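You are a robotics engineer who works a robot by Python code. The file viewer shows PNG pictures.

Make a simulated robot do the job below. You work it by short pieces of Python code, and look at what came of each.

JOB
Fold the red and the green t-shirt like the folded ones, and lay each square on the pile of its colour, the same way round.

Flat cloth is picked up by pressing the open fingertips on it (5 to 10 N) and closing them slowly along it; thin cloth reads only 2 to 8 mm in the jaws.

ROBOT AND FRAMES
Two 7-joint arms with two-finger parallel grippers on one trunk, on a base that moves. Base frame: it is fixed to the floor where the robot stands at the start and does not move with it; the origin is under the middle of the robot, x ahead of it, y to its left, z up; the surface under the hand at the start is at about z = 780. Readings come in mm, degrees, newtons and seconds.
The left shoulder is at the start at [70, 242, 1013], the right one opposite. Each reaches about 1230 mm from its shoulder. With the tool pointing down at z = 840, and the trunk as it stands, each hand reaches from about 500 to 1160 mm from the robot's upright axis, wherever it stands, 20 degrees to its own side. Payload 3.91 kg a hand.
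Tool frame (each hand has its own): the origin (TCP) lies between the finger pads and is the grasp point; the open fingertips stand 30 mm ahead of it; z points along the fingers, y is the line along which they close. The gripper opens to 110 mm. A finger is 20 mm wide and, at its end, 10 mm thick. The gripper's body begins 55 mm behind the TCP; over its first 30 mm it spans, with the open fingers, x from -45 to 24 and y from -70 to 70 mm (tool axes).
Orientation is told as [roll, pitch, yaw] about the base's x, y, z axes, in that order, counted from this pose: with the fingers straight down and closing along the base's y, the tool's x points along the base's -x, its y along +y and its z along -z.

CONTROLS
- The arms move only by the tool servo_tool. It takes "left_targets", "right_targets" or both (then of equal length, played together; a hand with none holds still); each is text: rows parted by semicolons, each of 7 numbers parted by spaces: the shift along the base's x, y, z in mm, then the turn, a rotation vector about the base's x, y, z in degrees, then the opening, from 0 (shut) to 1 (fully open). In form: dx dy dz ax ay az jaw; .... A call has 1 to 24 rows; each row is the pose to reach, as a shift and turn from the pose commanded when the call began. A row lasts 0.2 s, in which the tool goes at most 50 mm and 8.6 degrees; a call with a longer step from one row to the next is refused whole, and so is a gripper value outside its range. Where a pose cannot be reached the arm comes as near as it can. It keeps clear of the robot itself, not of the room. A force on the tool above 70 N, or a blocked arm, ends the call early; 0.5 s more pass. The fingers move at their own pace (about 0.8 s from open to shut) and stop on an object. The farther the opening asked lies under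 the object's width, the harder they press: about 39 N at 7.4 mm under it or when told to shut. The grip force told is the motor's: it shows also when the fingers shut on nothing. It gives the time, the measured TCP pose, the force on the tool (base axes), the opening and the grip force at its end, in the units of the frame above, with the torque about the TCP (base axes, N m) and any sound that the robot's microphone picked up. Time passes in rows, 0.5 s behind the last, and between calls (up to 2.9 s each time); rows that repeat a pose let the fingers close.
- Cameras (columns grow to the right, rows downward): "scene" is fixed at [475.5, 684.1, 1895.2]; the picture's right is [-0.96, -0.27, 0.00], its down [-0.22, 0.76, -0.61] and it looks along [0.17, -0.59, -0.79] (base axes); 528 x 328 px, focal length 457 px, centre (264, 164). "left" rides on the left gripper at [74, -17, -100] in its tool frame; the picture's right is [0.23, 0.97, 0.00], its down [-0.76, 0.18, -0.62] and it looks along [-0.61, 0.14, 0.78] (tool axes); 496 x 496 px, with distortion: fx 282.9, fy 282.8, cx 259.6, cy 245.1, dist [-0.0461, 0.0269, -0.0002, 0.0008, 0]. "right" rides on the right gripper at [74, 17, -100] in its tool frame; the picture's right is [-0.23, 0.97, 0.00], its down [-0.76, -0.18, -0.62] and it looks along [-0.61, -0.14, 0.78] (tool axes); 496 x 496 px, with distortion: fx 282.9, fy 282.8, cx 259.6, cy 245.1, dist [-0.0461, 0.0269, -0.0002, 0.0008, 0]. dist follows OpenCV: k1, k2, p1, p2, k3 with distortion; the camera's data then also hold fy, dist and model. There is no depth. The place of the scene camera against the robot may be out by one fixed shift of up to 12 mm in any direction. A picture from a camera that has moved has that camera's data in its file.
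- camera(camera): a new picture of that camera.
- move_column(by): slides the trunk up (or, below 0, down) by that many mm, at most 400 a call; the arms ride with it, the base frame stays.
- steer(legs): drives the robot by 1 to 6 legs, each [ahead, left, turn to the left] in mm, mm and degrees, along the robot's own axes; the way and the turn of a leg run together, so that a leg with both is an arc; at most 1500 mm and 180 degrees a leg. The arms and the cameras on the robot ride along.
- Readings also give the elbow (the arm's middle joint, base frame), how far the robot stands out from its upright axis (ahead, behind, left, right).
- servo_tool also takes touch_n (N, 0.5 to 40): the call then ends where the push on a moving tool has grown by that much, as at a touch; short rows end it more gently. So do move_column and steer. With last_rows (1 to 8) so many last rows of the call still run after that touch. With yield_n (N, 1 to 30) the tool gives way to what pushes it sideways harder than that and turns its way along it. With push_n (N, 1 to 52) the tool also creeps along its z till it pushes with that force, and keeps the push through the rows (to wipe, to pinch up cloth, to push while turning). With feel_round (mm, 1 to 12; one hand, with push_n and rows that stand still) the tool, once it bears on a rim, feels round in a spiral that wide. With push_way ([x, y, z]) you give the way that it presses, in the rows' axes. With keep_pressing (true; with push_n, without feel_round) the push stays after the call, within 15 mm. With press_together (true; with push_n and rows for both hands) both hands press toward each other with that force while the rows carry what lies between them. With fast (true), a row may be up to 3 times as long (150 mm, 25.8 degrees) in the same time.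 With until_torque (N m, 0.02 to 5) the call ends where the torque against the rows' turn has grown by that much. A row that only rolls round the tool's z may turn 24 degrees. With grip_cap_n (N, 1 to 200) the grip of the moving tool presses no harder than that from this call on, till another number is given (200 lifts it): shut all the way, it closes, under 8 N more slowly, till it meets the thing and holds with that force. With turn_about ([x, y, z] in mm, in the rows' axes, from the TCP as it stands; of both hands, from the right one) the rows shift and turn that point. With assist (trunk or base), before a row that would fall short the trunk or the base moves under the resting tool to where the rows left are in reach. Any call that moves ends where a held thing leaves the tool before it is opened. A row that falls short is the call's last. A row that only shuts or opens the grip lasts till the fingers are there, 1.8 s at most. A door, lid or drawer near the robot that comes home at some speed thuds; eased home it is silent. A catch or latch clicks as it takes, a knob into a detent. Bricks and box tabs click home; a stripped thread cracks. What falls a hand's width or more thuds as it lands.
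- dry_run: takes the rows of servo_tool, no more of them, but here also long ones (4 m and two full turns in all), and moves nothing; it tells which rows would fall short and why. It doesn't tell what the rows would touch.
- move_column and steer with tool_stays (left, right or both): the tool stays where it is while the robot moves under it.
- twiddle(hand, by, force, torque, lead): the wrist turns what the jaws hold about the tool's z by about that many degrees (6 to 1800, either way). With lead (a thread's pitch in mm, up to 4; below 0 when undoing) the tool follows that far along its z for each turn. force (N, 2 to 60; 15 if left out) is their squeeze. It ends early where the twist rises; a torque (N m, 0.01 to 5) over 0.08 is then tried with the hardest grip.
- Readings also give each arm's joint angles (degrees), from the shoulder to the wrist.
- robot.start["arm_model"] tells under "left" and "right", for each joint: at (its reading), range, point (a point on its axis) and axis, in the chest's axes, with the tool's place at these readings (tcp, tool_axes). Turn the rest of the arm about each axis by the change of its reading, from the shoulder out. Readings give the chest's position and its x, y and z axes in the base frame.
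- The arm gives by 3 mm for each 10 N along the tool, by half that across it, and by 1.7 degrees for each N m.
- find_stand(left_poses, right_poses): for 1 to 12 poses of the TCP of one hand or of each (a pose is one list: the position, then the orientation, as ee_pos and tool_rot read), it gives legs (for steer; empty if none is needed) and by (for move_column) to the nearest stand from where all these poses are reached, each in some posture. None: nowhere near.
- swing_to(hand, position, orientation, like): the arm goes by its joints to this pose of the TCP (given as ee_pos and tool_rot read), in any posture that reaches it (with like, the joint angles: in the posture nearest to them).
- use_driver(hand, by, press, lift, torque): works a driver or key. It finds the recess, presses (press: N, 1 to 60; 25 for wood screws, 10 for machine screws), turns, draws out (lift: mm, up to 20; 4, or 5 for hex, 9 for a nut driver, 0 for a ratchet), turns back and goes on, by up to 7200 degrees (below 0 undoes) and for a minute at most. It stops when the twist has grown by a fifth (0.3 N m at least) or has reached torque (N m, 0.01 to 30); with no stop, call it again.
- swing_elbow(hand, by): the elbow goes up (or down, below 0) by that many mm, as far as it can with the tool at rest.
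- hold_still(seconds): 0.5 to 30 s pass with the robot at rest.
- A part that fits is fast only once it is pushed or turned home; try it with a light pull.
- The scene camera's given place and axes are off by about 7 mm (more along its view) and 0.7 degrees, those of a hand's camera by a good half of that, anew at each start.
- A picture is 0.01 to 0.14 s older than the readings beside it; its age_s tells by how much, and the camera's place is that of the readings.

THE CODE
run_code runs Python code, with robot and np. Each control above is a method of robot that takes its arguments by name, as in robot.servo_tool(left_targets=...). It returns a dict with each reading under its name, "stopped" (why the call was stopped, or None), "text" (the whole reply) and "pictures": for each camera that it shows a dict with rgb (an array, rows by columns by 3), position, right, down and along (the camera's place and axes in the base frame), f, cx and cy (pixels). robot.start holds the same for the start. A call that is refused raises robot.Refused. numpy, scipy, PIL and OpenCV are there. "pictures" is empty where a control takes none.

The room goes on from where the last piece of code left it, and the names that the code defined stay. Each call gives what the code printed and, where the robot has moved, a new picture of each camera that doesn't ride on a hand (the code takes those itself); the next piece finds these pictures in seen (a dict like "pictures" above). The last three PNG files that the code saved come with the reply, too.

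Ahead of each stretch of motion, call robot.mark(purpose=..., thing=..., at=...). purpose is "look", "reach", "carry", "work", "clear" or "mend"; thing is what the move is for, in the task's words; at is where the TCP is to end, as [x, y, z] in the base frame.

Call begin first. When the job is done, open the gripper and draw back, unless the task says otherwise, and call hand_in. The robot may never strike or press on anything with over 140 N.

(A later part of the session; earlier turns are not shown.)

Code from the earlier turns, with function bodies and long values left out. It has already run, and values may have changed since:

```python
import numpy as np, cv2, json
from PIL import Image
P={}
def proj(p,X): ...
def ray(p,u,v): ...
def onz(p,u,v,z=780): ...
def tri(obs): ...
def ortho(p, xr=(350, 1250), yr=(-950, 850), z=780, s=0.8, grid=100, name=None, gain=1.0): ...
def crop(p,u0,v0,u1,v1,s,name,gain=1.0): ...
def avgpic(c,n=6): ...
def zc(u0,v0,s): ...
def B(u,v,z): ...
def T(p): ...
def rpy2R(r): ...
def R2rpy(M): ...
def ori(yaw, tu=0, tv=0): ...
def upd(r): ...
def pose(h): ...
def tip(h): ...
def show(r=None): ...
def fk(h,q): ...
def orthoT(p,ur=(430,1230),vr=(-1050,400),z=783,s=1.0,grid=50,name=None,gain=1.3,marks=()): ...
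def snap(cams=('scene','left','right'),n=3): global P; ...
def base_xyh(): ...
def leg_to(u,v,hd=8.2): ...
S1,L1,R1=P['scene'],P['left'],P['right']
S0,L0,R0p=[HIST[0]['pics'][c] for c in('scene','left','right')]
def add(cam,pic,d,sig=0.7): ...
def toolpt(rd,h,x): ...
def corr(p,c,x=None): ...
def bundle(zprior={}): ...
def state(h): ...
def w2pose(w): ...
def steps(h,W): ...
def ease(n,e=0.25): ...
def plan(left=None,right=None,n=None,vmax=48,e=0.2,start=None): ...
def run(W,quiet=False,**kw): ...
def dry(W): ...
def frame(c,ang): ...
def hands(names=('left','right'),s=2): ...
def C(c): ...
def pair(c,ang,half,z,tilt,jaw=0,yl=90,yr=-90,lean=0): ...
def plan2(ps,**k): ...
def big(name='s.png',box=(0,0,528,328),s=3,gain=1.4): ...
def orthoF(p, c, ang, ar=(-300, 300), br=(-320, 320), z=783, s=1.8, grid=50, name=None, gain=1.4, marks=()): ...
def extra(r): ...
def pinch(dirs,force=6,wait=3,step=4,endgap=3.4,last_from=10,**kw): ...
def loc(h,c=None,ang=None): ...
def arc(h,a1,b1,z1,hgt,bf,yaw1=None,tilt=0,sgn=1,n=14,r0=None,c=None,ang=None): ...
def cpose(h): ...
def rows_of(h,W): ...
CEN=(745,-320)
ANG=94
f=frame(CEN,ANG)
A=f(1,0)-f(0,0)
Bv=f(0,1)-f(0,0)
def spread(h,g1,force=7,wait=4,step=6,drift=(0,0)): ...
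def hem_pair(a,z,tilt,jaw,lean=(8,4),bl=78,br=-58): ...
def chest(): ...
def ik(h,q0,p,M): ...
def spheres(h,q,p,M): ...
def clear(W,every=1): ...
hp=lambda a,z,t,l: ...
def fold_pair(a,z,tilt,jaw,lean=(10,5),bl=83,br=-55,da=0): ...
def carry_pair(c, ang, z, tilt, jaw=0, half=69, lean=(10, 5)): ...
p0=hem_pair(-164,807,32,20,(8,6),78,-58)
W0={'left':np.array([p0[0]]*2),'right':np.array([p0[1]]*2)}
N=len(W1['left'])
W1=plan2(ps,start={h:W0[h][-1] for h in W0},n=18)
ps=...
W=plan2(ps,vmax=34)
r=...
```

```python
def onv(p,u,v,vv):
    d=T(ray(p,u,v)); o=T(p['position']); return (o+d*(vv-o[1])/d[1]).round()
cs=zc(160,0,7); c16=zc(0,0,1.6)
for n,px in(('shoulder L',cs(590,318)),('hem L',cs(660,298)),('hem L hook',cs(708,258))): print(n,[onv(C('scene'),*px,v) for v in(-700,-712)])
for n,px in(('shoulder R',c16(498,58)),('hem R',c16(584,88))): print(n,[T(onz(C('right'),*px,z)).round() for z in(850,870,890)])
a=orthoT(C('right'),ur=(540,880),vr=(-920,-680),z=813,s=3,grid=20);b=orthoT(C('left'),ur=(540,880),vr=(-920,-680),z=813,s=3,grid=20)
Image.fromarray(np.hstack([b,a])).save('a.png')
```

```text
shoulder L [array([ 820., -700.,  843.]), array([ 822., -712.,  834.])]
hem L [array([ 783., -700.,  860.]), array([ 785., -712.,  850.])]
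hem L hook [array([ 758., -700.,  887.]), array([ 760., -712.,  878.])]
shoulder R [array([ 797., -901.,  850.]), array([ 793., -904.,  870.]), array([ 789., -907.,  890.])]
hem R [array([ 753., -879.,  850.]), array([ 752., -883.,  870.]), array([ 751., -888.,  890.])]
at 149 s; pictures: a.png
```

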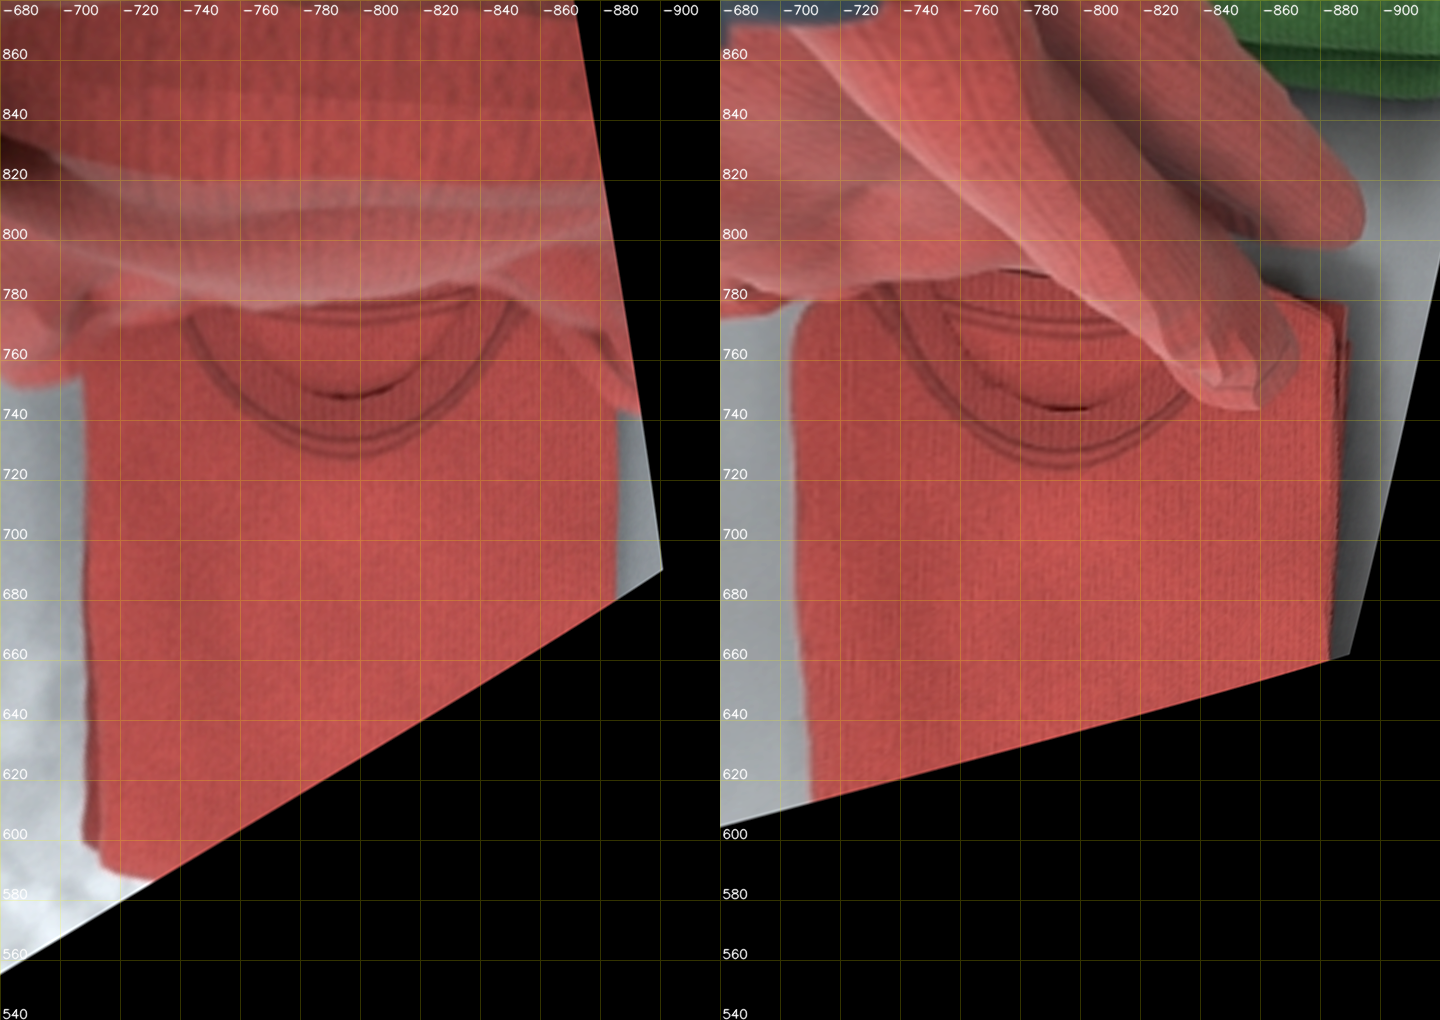

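```python
cp=lambda u,z,t,j=0:carry_pair((u,-796),0,z,t,j,half=68.7)
ps=[cp(800,1004,21),cp(772,976,24),cp(708,918,29),cp(645,858,33),cp(606,829,35)]
W=plan2(ps,vmax=20); print(len(W['left']),clear(W,3)); r=dry(W)
if 'every row' in r['text']:
    run(W); hands(); big(box=(160,0,360,130),s=7,gain=1.6)
    a=orthoT(C('right'),ur=(540,880),vr=(-920,-680),z=825,s=3,grid=20);b=orthoT(C('left'),ur=(540,880),vr=(-920,-680),z=825,s=3,grid=20)
    Image.fromarray(np.hstack([b,a])).save('a.png')
```

```text
20 [(11, 45, 44), (11, 45, 44), (11, 45, 44), (11, 45, 44), (11, 45, 44), (11, 45, 44), (10, 45, 44)]
every row is in reach
stopped: None t 153.0
left tip(u,v,z) [ 606.7 -726.2  831.8] rot [-35.8, 9.2, 95.2] F [3.6, 1.2, 7.1] gap 6.8 gf 30.4 q [113.5, -11.3, -107.4, 101.6, -110.0, 69.8, 30.7]
right tip(u,v,z) [ 605.5 -863.8  830.7] rot [-35.4, -4.6, 99.8] F [2.0, 1.0, 4.9] gap 8.4 gf 9.3 q [126.1, 99.7, -122.1, 131.3, -108.4, 64.3, 126.0]
  > left joints allow a turn about the tool's z of: [180.0, -180.0]
  > right joints allow a turn about the tool's z of: [40.0, -290.0]
at 154 s; pictures: scene, hands.png, s.png, a.png
```

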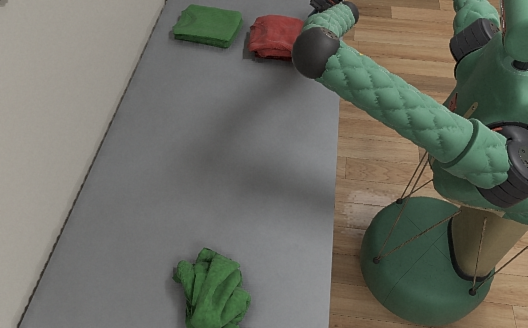

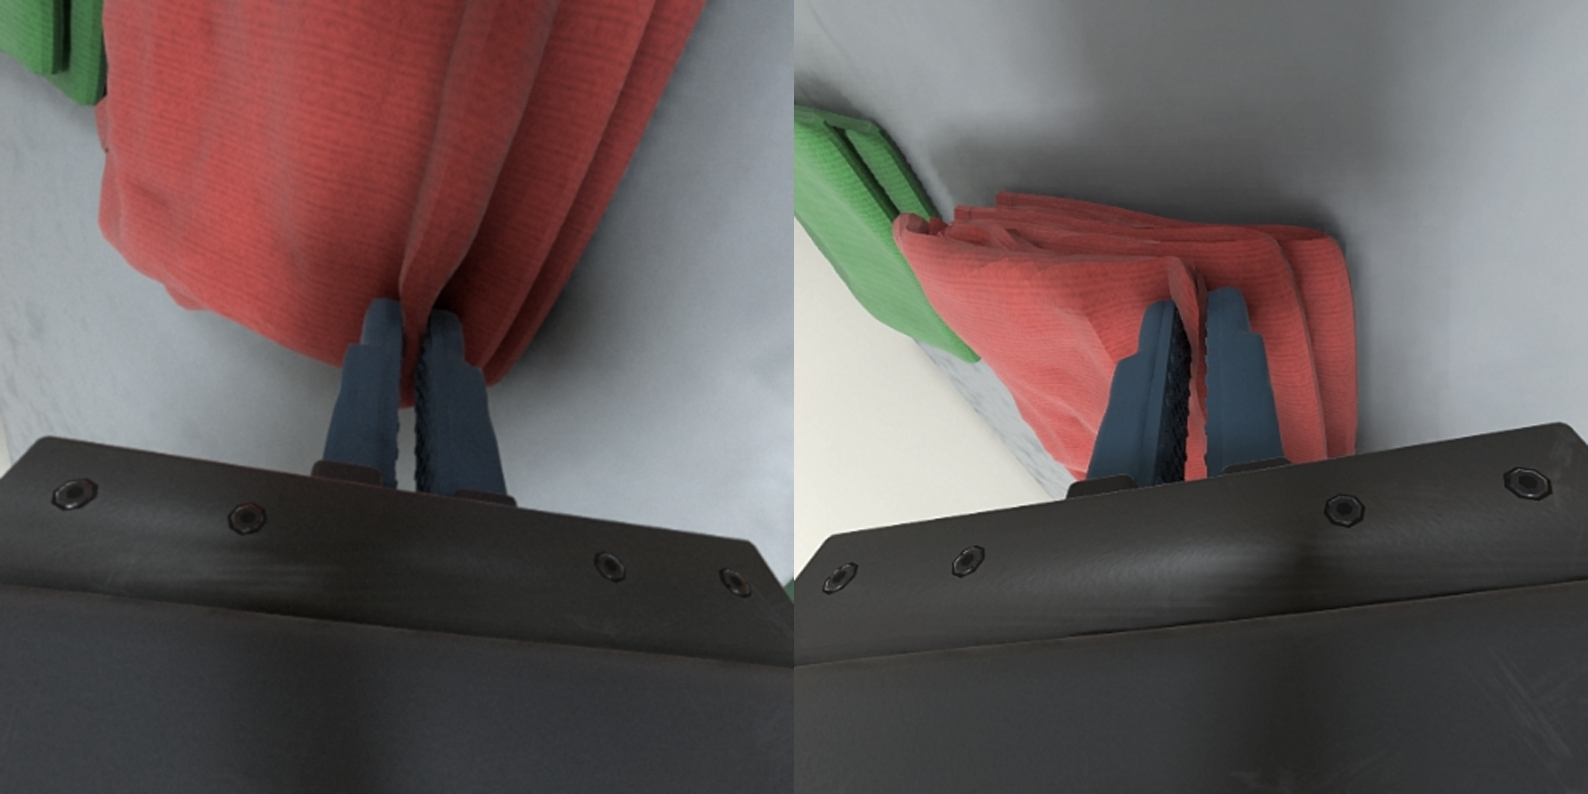

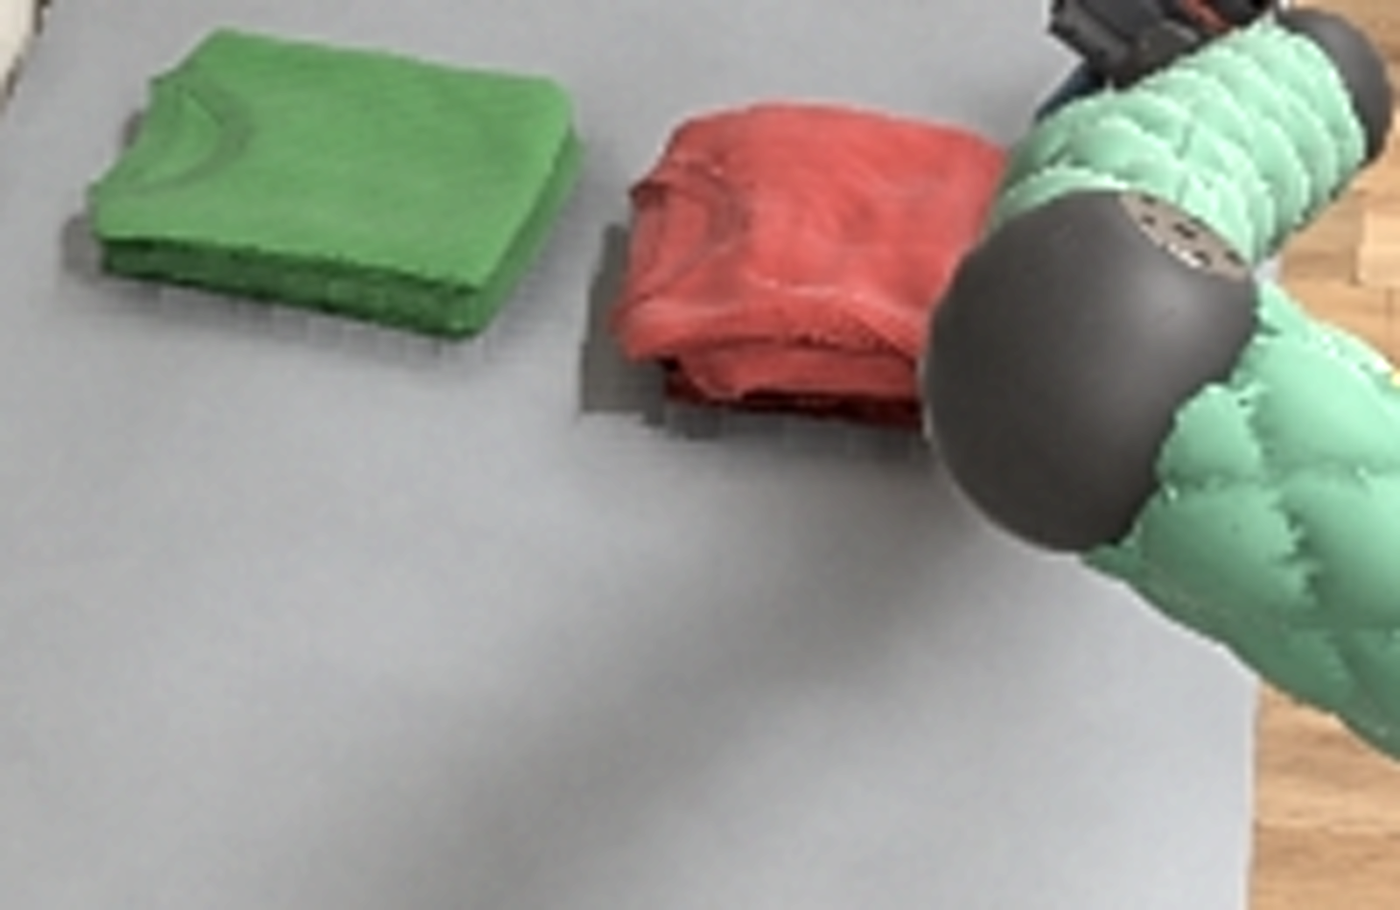

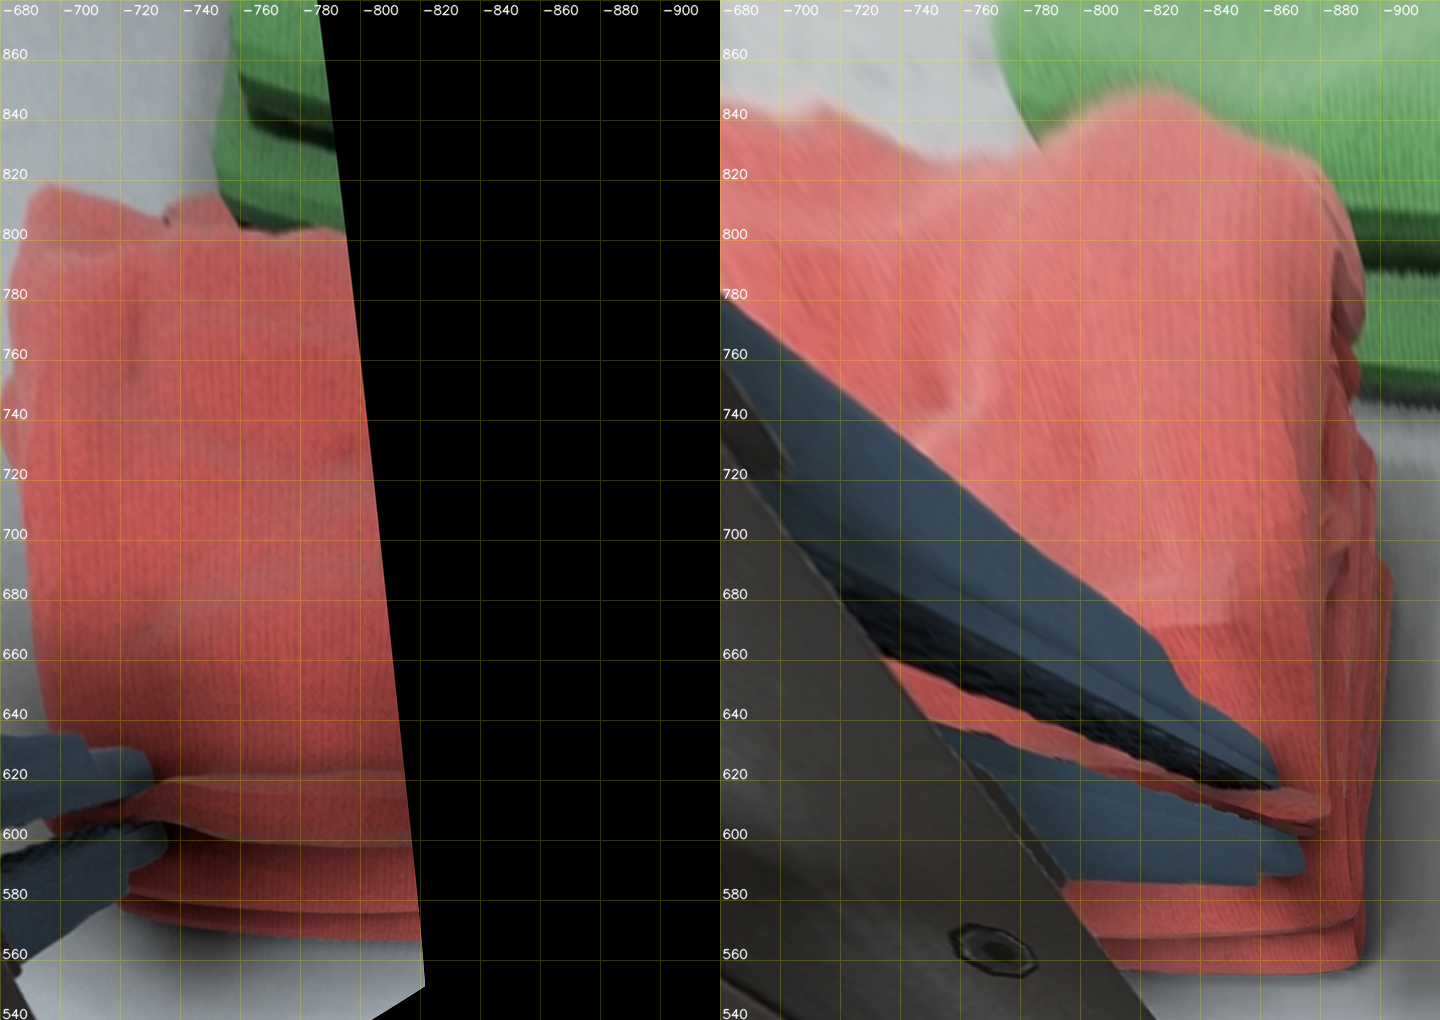

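```python
cs=zc(160,0,7)
for n,px in(('tipR',cs(630,188)),('tipL',cs(611,325)),('shL',cs(632,360)),('shR',cs(680,122)),('sideR',cs(800,103)),('sideR2',cs(1000,142)),('hemL',cs(715,396))): print(n,[T(onz(C('scene'),*px,z)).round() for z in(825,835,845)])
print('tipL',tri([(C('scene'),*cs(611,325)),(C('left'),*c16(97,112))]), 'shL',tri([(C('scene'),*cs(632,360)),(C('left'),*c16(101,232))]))
for o in([(C('scene'),*cs(611,325)),(C('left'),*c16(97,112))],[(C('scene'),*cs(632,360)),(C('left'),*c16(101,232))],[(C('scene'),*cs(680,122)),(C('right'),*c16(100,222))]): print(T(tri(o)[0]).round(),np.round(tri(o)[1],1))
crop(P['right'],40,90,370,310,4,'a.png',1.4)
```

```text
tipR [array([ 820., -835.,  825.]), array([ 818., -821.,  835.]), array([ 815., -808.,  845.])]
tipL [array([ 812., -719.,  825.]), array([ 810., -706.,  835.]), array([ 808., -694.,  845.])]
shL [array([ 797., -692.,  825.]), array([ 795., -680.,  835.]), array([ 793., -668.,  845.])]
shR [array([ 802., -897.,  825.]), array([ 800., -883.,  835.]), array([ 797., -869.,  845.])]
sideR [array([ 738., -923.,  825.]), array([ 736., -909.,  835.]), array([ 735., -894.,  845.])]
sideR2 [array([ 625., -902.,  825.]), array([ 624., -888.,  835.]), array([ 624., -873.,  845.])]
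hemL [array([ 751., -670.,  825.]), array([ 749., -658.,  835.]), array([ 748., -646.,  845.])]
tipL (array([ 917.85398989, -620.69784613,  813.77365788]), [np.float64(8.560865994809728), np.float64(8.560865994809593)]) shL (array([ 890.15970003, -572.84207821,  828.61614745]), [np.float64(4.314066404055588), np.float64(4.314066404055836)])
[ 820. -745.  814.] [8.6 8.6]
[ 799. -694.  829.] [4.3 4.3]
[ 800. -891.  828.] [1.1 1.1]
at 154 s; pictures: a.png
```

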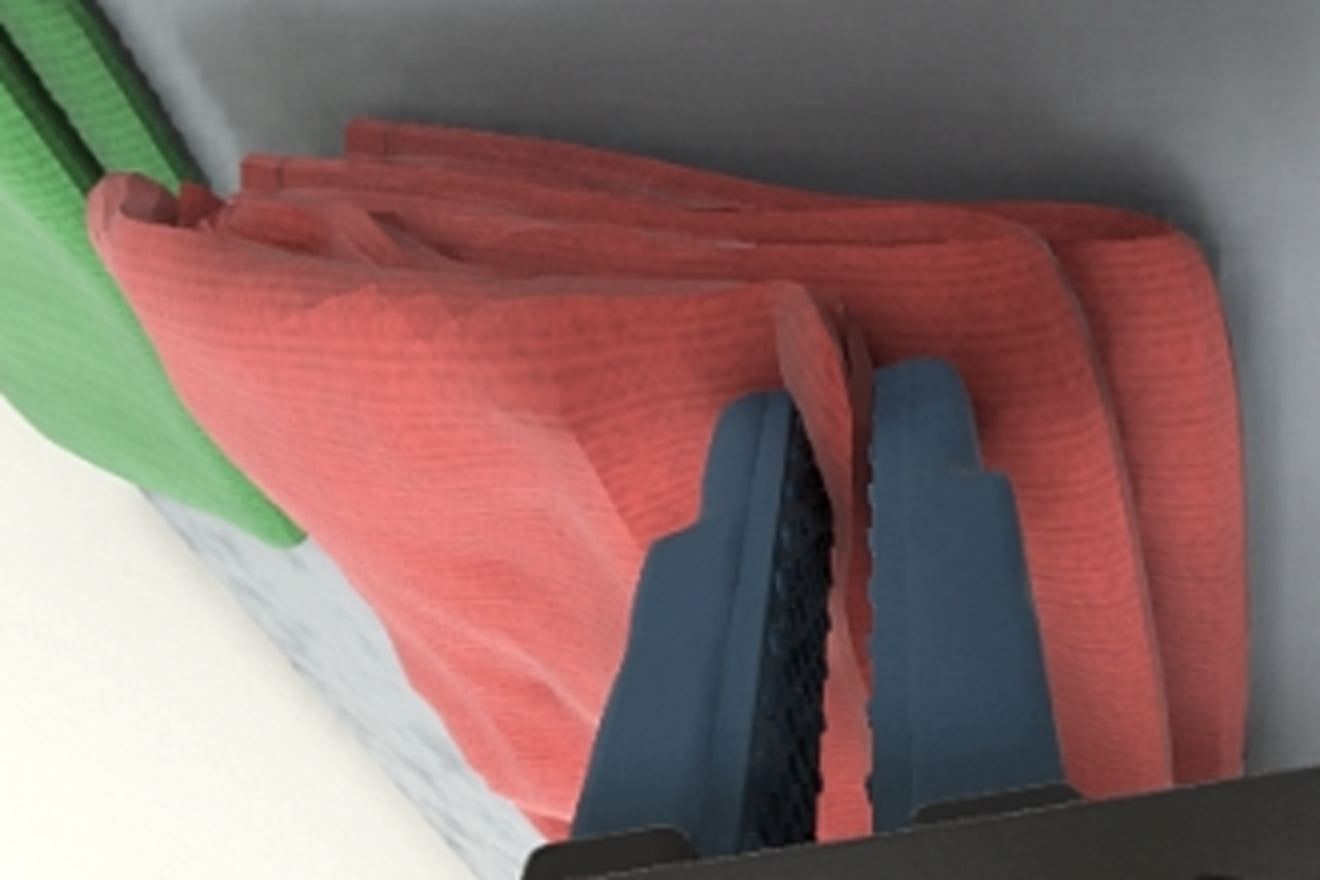

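```python
cq=lambda u,z,t,j=0,v=-800:carry_pair((u,v),0,z,t,j,half=68.7)
ps=[cq(605,836,35,0,-797),cq(600,837,35,0,-799),cq(596,836,35),cq(596,839,35,16),cq(596,842,35,28),cq(596,842,35,28),cq(584,841,35,28),cq(570,839,35,28),cq(556,840,35,28),cq(546,856,32,28),cq(548,885,26,28),cq(560,915,18,28),cq(578,940,11,28),cq(596,955,5,28)]
W={'left':np.array([p[0] for p in ps]),'right':np.array([p[1] for p in ps])}
print([steps(h,W[h]) for h in W],clear(W,2)); r=dry(W)
if 'every row' in r['text']:
    robot.mark(purpose='clear',thing='folded red t-shirt',at=w2pose(W['left'][-1])[0].round().tolist())
    run(W); hands(); big(box=(160,0,360,130),s=7,gain=1.6)
    a=orthoT(C('right'),ur=(540,880),vr=(-920,-680),z=832,s=3,grid=20);b=orthoT(C('left'),ur=(540,880),vr=(-920,-680),z=832,s=3,grid=20)
    Image.fromarray(np.hstack([b,a])).save('a.png')
```

```text
[(np.float64(35.321131689111986), np.float64(7.98989482093759)), (np.float64(35.33325428430588), np.float64(7.997472976960083))] [(10, 45, 44), (10, 45, 44), (10, 45, 44), (10, 45, 44), (10, 45, 44), (11, 45, 44), (11, 45, 44)]
every row is in reach
stopped: None t 160.0
left tip(u,v,z) [ 593.7 -731.   953.8] rot [-4.1, 10.0, 97.7] F [0.3, 0.0, -0.6] gap 28.5 gf 0.0 q [109.0, -6.0, -90.5, 89.6, -76.7, 77.9, 5.5]
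right tip(u,v,z) [ 595.  -869.6  954.6] rot [-4.5, -5.3, 98.2] F [0.3, -0.2, 0.0] gap 27.9 gf 0.1 q [127.0, 85.4, -108.9, 117.3, -77.6, 97.6, 123.5]
  > left joints allow a turn about the tool's z of: [170.0, -180.0]
  > right joints allow a turn about the tool's z of: [50.0, -290.0]
at 160 s; pictures: scene, hands.png, s.png, a.png
```

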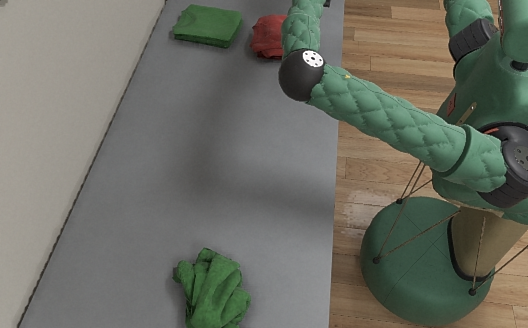

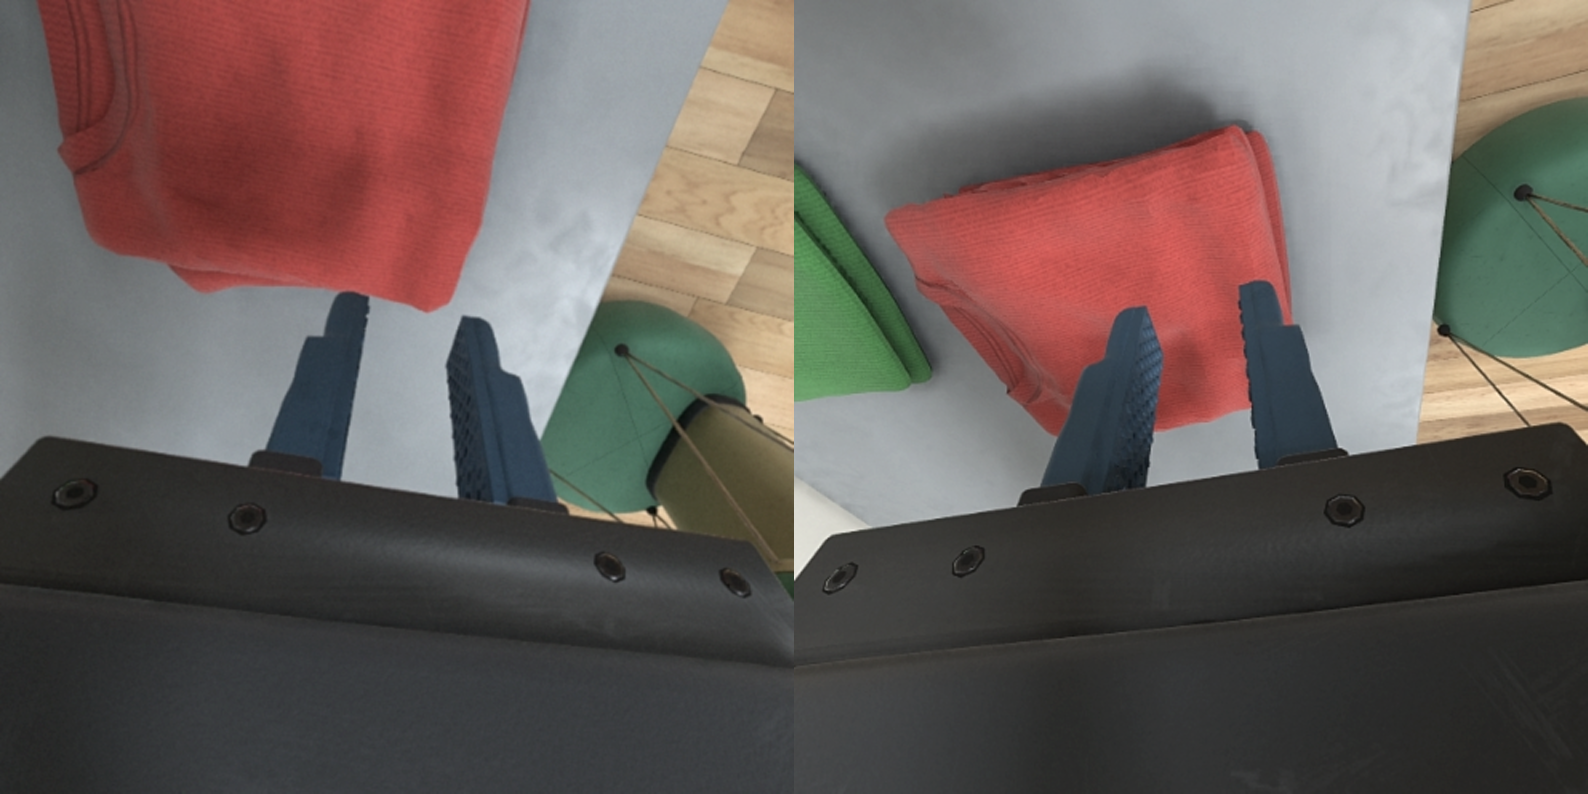

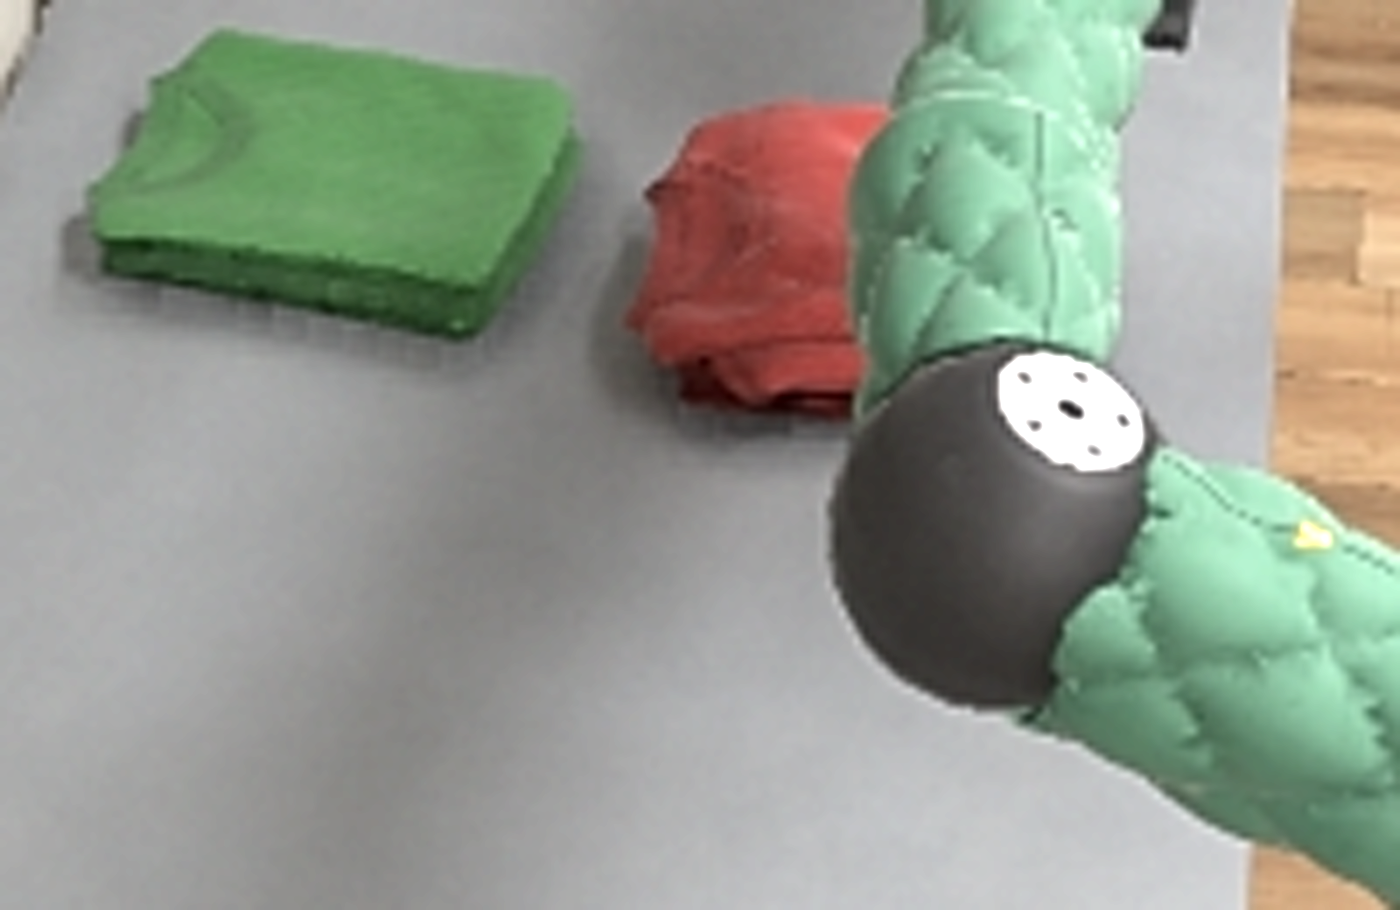

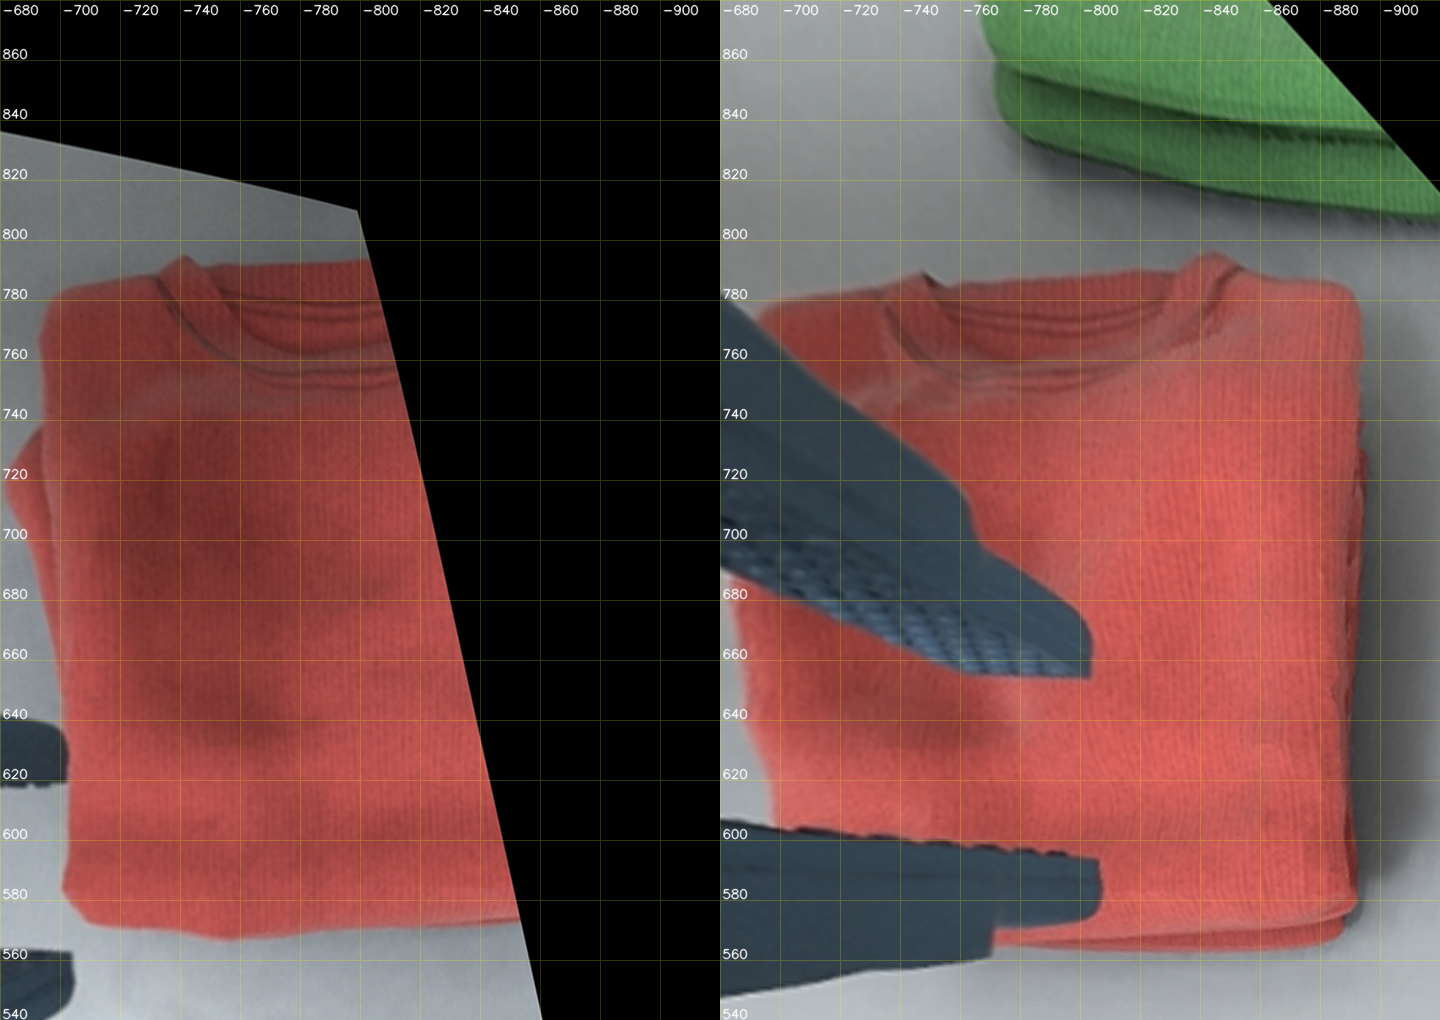

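```python
def enh(p,box,s,name=None,lo=2,hi=99.5,sharp=0.8):
    im=p['rgb'][box[1]:box[3],box[0]:box[2]].astype(np.float32)
    im=cv2.resize(im,None,fx=s,fy=s,interpolation=cv2.INTER_CUBIC)
    im=im+sharp*(im-cv2.GaussianBlur(im,(0,0),2.5*s))
    a,b=np.percentile(im[...,1],[lo,hi]); im=np.clip((im-0.5*a)/(b-0.5*a),0,1)**0.8*255
    im=im.astype(np.uint8)
    if name: Image.fromarray(im).save(name)
    return im
enh(L0,(230,90,430,255),7,'a.png'); enh(L1,(370,165,496,290),8,'b.png'); snap(n=8); enh(P['scene'],(165,238,265,328),10,'c.png');
```

```text
at 160 s; pictures: a.png, b.png, c.png
```

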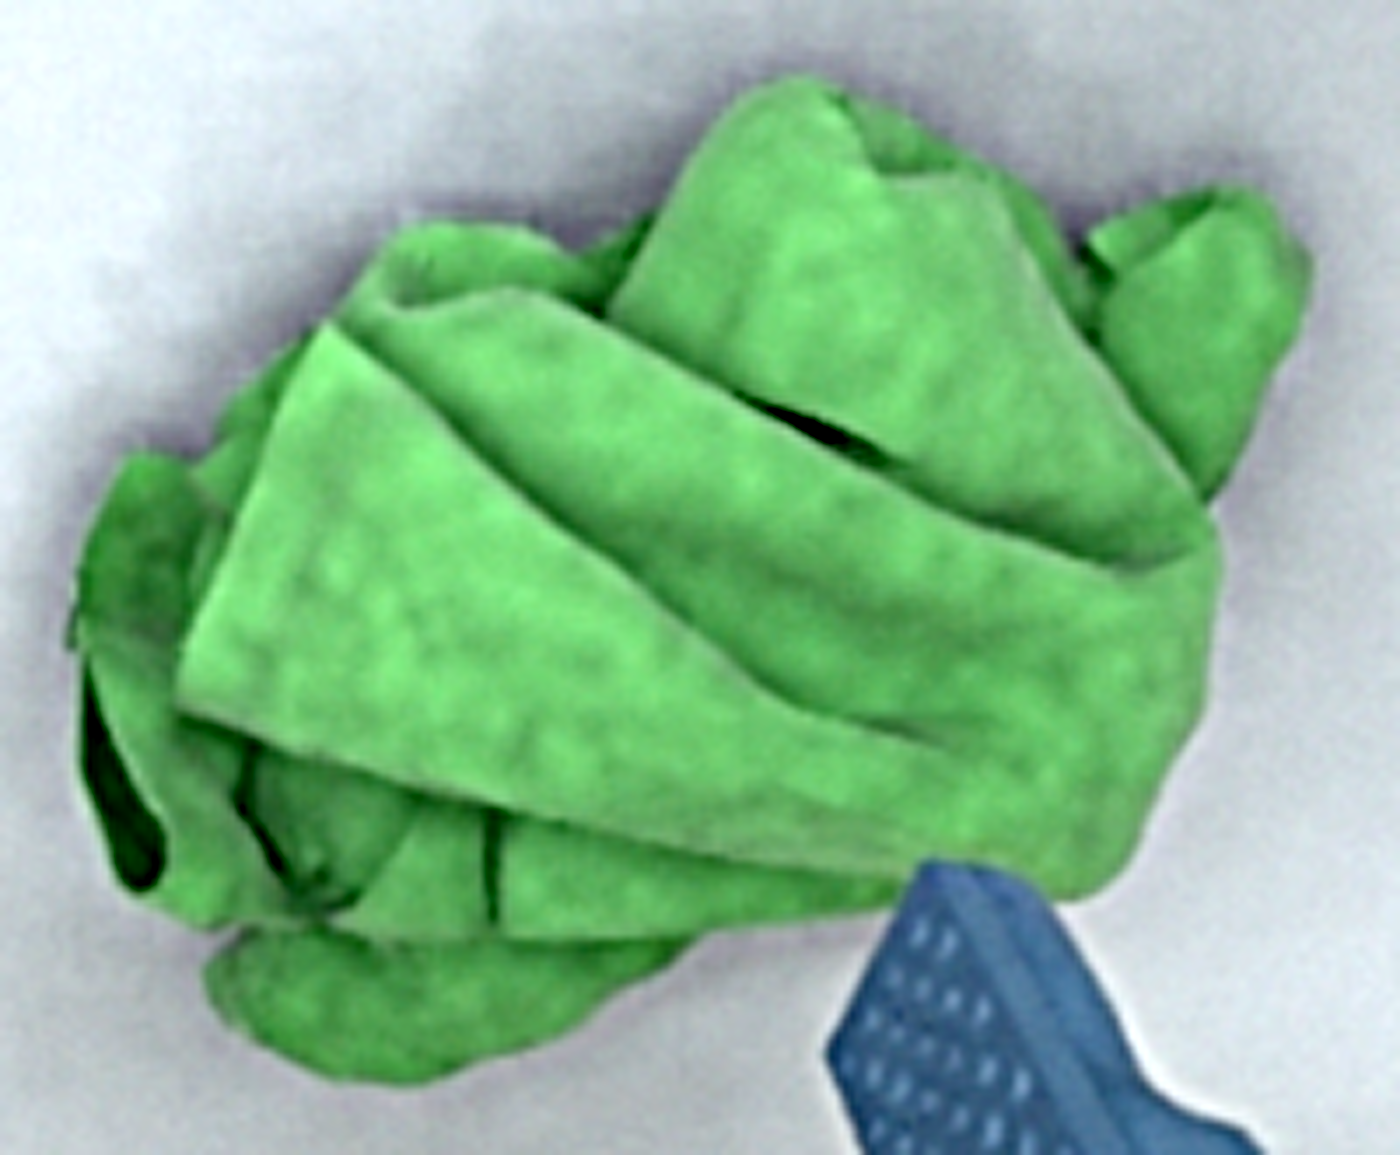

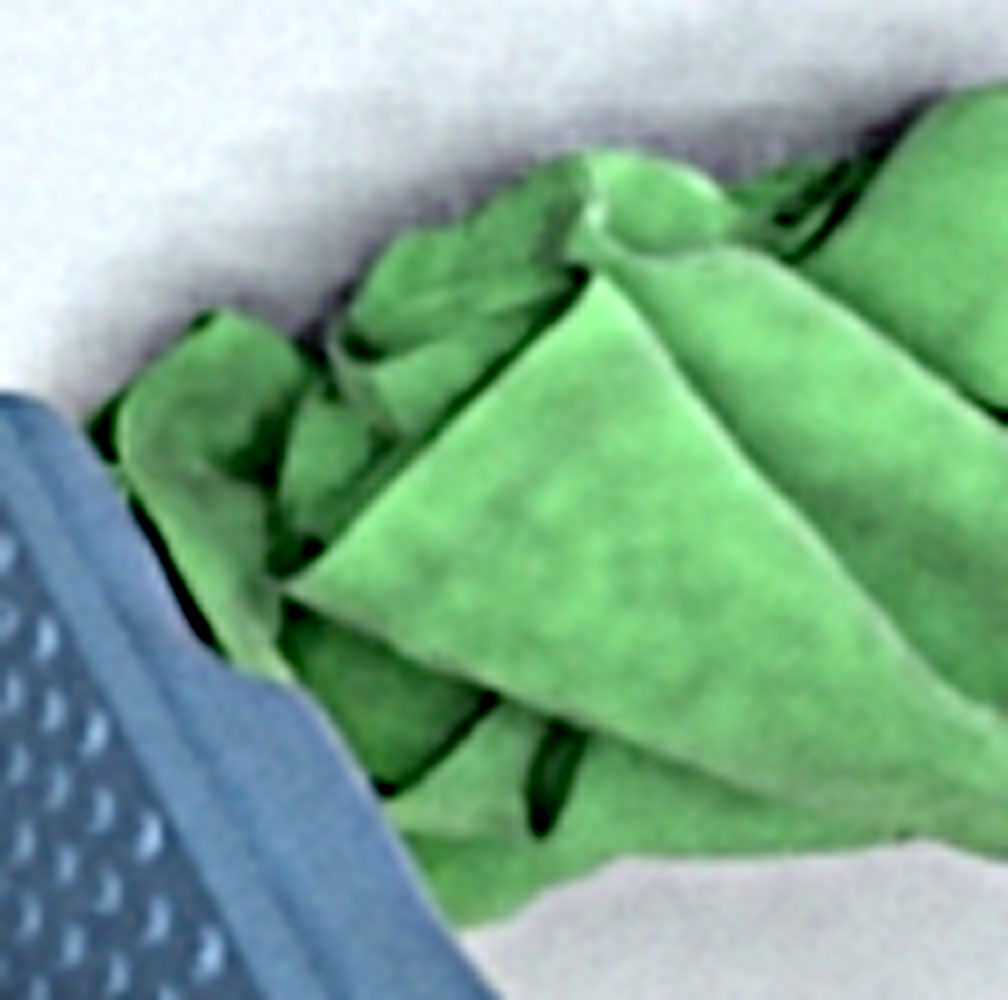

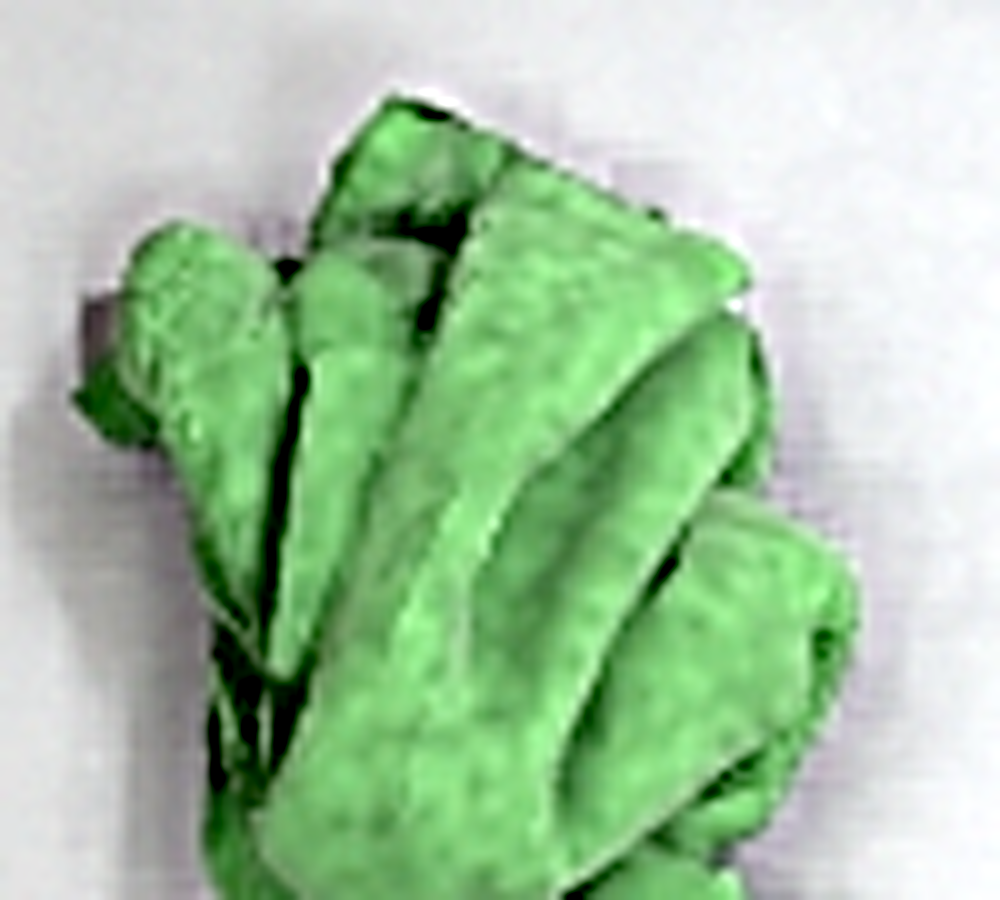

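```python
za=zc(230,90,7); zb=zc(370,165,8); zs=zc(165,238,10)
l0,l1=corr(L0,'left'),corr(L1,'left')
for n,pa,pb,ps_ in(('A',(325,320),(597,275),(750,280)),('B',(178,705),(280,588),(515,168)),('crotch',(770,700),None,(520,490)),('open',(140,890),None,(395,98))):
    o=[(l0,*za(*pa)),(C('scene'),*zs(*ps_))]+([(l1,*zb(*pb))] if pb else [])
    X,e=tri(o); print(n,T(X).round(),np.round(e,1))
orthoT(l0,ur=(600,920),vr=(20,380),z=830,s=3.5,grid=20,name='a.png',gain=1.7);
```

```text
A [697. 132. 825.] [0.8 0.5 0.5]
B [763. 112. 831.] [1.2 2.1 1.4]
crotch [739. 208. 861.] [0.6 0.6]
open [790. 108. 852.] [0.4 0.4]
at 160 s; pictures: a.png
```

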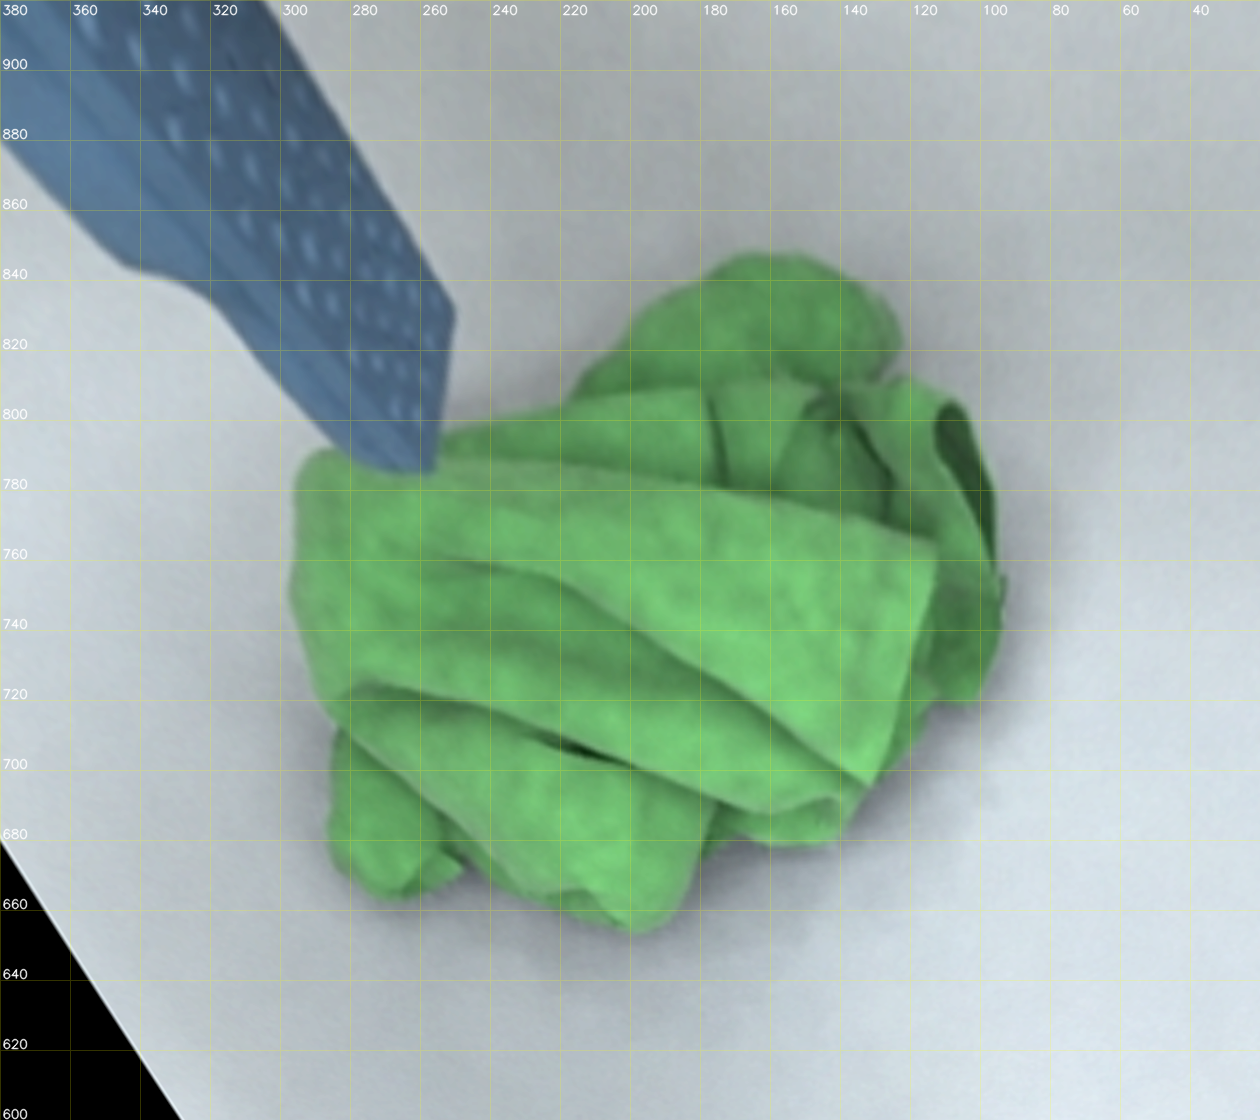

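```python
def dirv(a): return np.array([np.cos(np.radians(a)),np.sin(np.radians(a))])
def aim(p,az,tilt,roll,jaw,back=0):
    """finger tips at p (moved back along the tool by back), fingers pointing to azimuth az, tilt from straight down; yaw=az+roll"""
    d=np.r_[dirv(az)*np.sin(np.radians(tilt)),-np.cos(np.radians(tilt))]
    return [*(np.array(p,float)-back*d),az+roll,*(tilt*dirv(az)),jaw]
robot.mark(purpose='reach',thing='green t-shirt',at=B(675,120,845).round().tolist())
r=upd(robot.steer(legs=[leg_to(0,-60)])); show(r); print(base_xyh(),T(np.r_[base_xyh()[:2],0]))
GA=np.array([697,132,825.])
Wt={'right':[[620,-300,980,-150,10,10,36],aim(GA,35,50,-90,40,90),aim(GA,35,50,-90,40,-15)],'left':[[620,100,1050,60,0,0,40],[650,400,1050,30,0,0,40],[650,400,1050,30,0,0,40]]}
print(clear(Wt)); dry(Wt)
snap(); big(box=(160,0,360,130),s=7,gain=1.6)
```

```text
stopped: None t 162.3
left tip(u,v,z) [ 591.6 -452.9  954.3] rot [-4.4, 10.1, 97.9] F [-0.1, 0.4, -0.3] gap 28.5 gf 0.1 q [109.0, -5.9, -90.5, 89.7, -76.9, 77.7, 5.6]
right tip(u,v,z) [ 592.7 -590.8  955.2] rot [-4.7, -5.2, 98.4] F [0.0, 0.2, 0.0] gap 27.9 gf 0.1 q [126.9, 85.3, -109.0, 117.4, -77.8, 97.5, 123.6]
[  7.9 -61.3   8.7] [ -0.92392141 -61.80005153   0.        ]
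[(265, 45, 27), (276, 45, 45), (258, 48, 45)]
every row is in reach
at 162 s; pictures: scene, s.png
```

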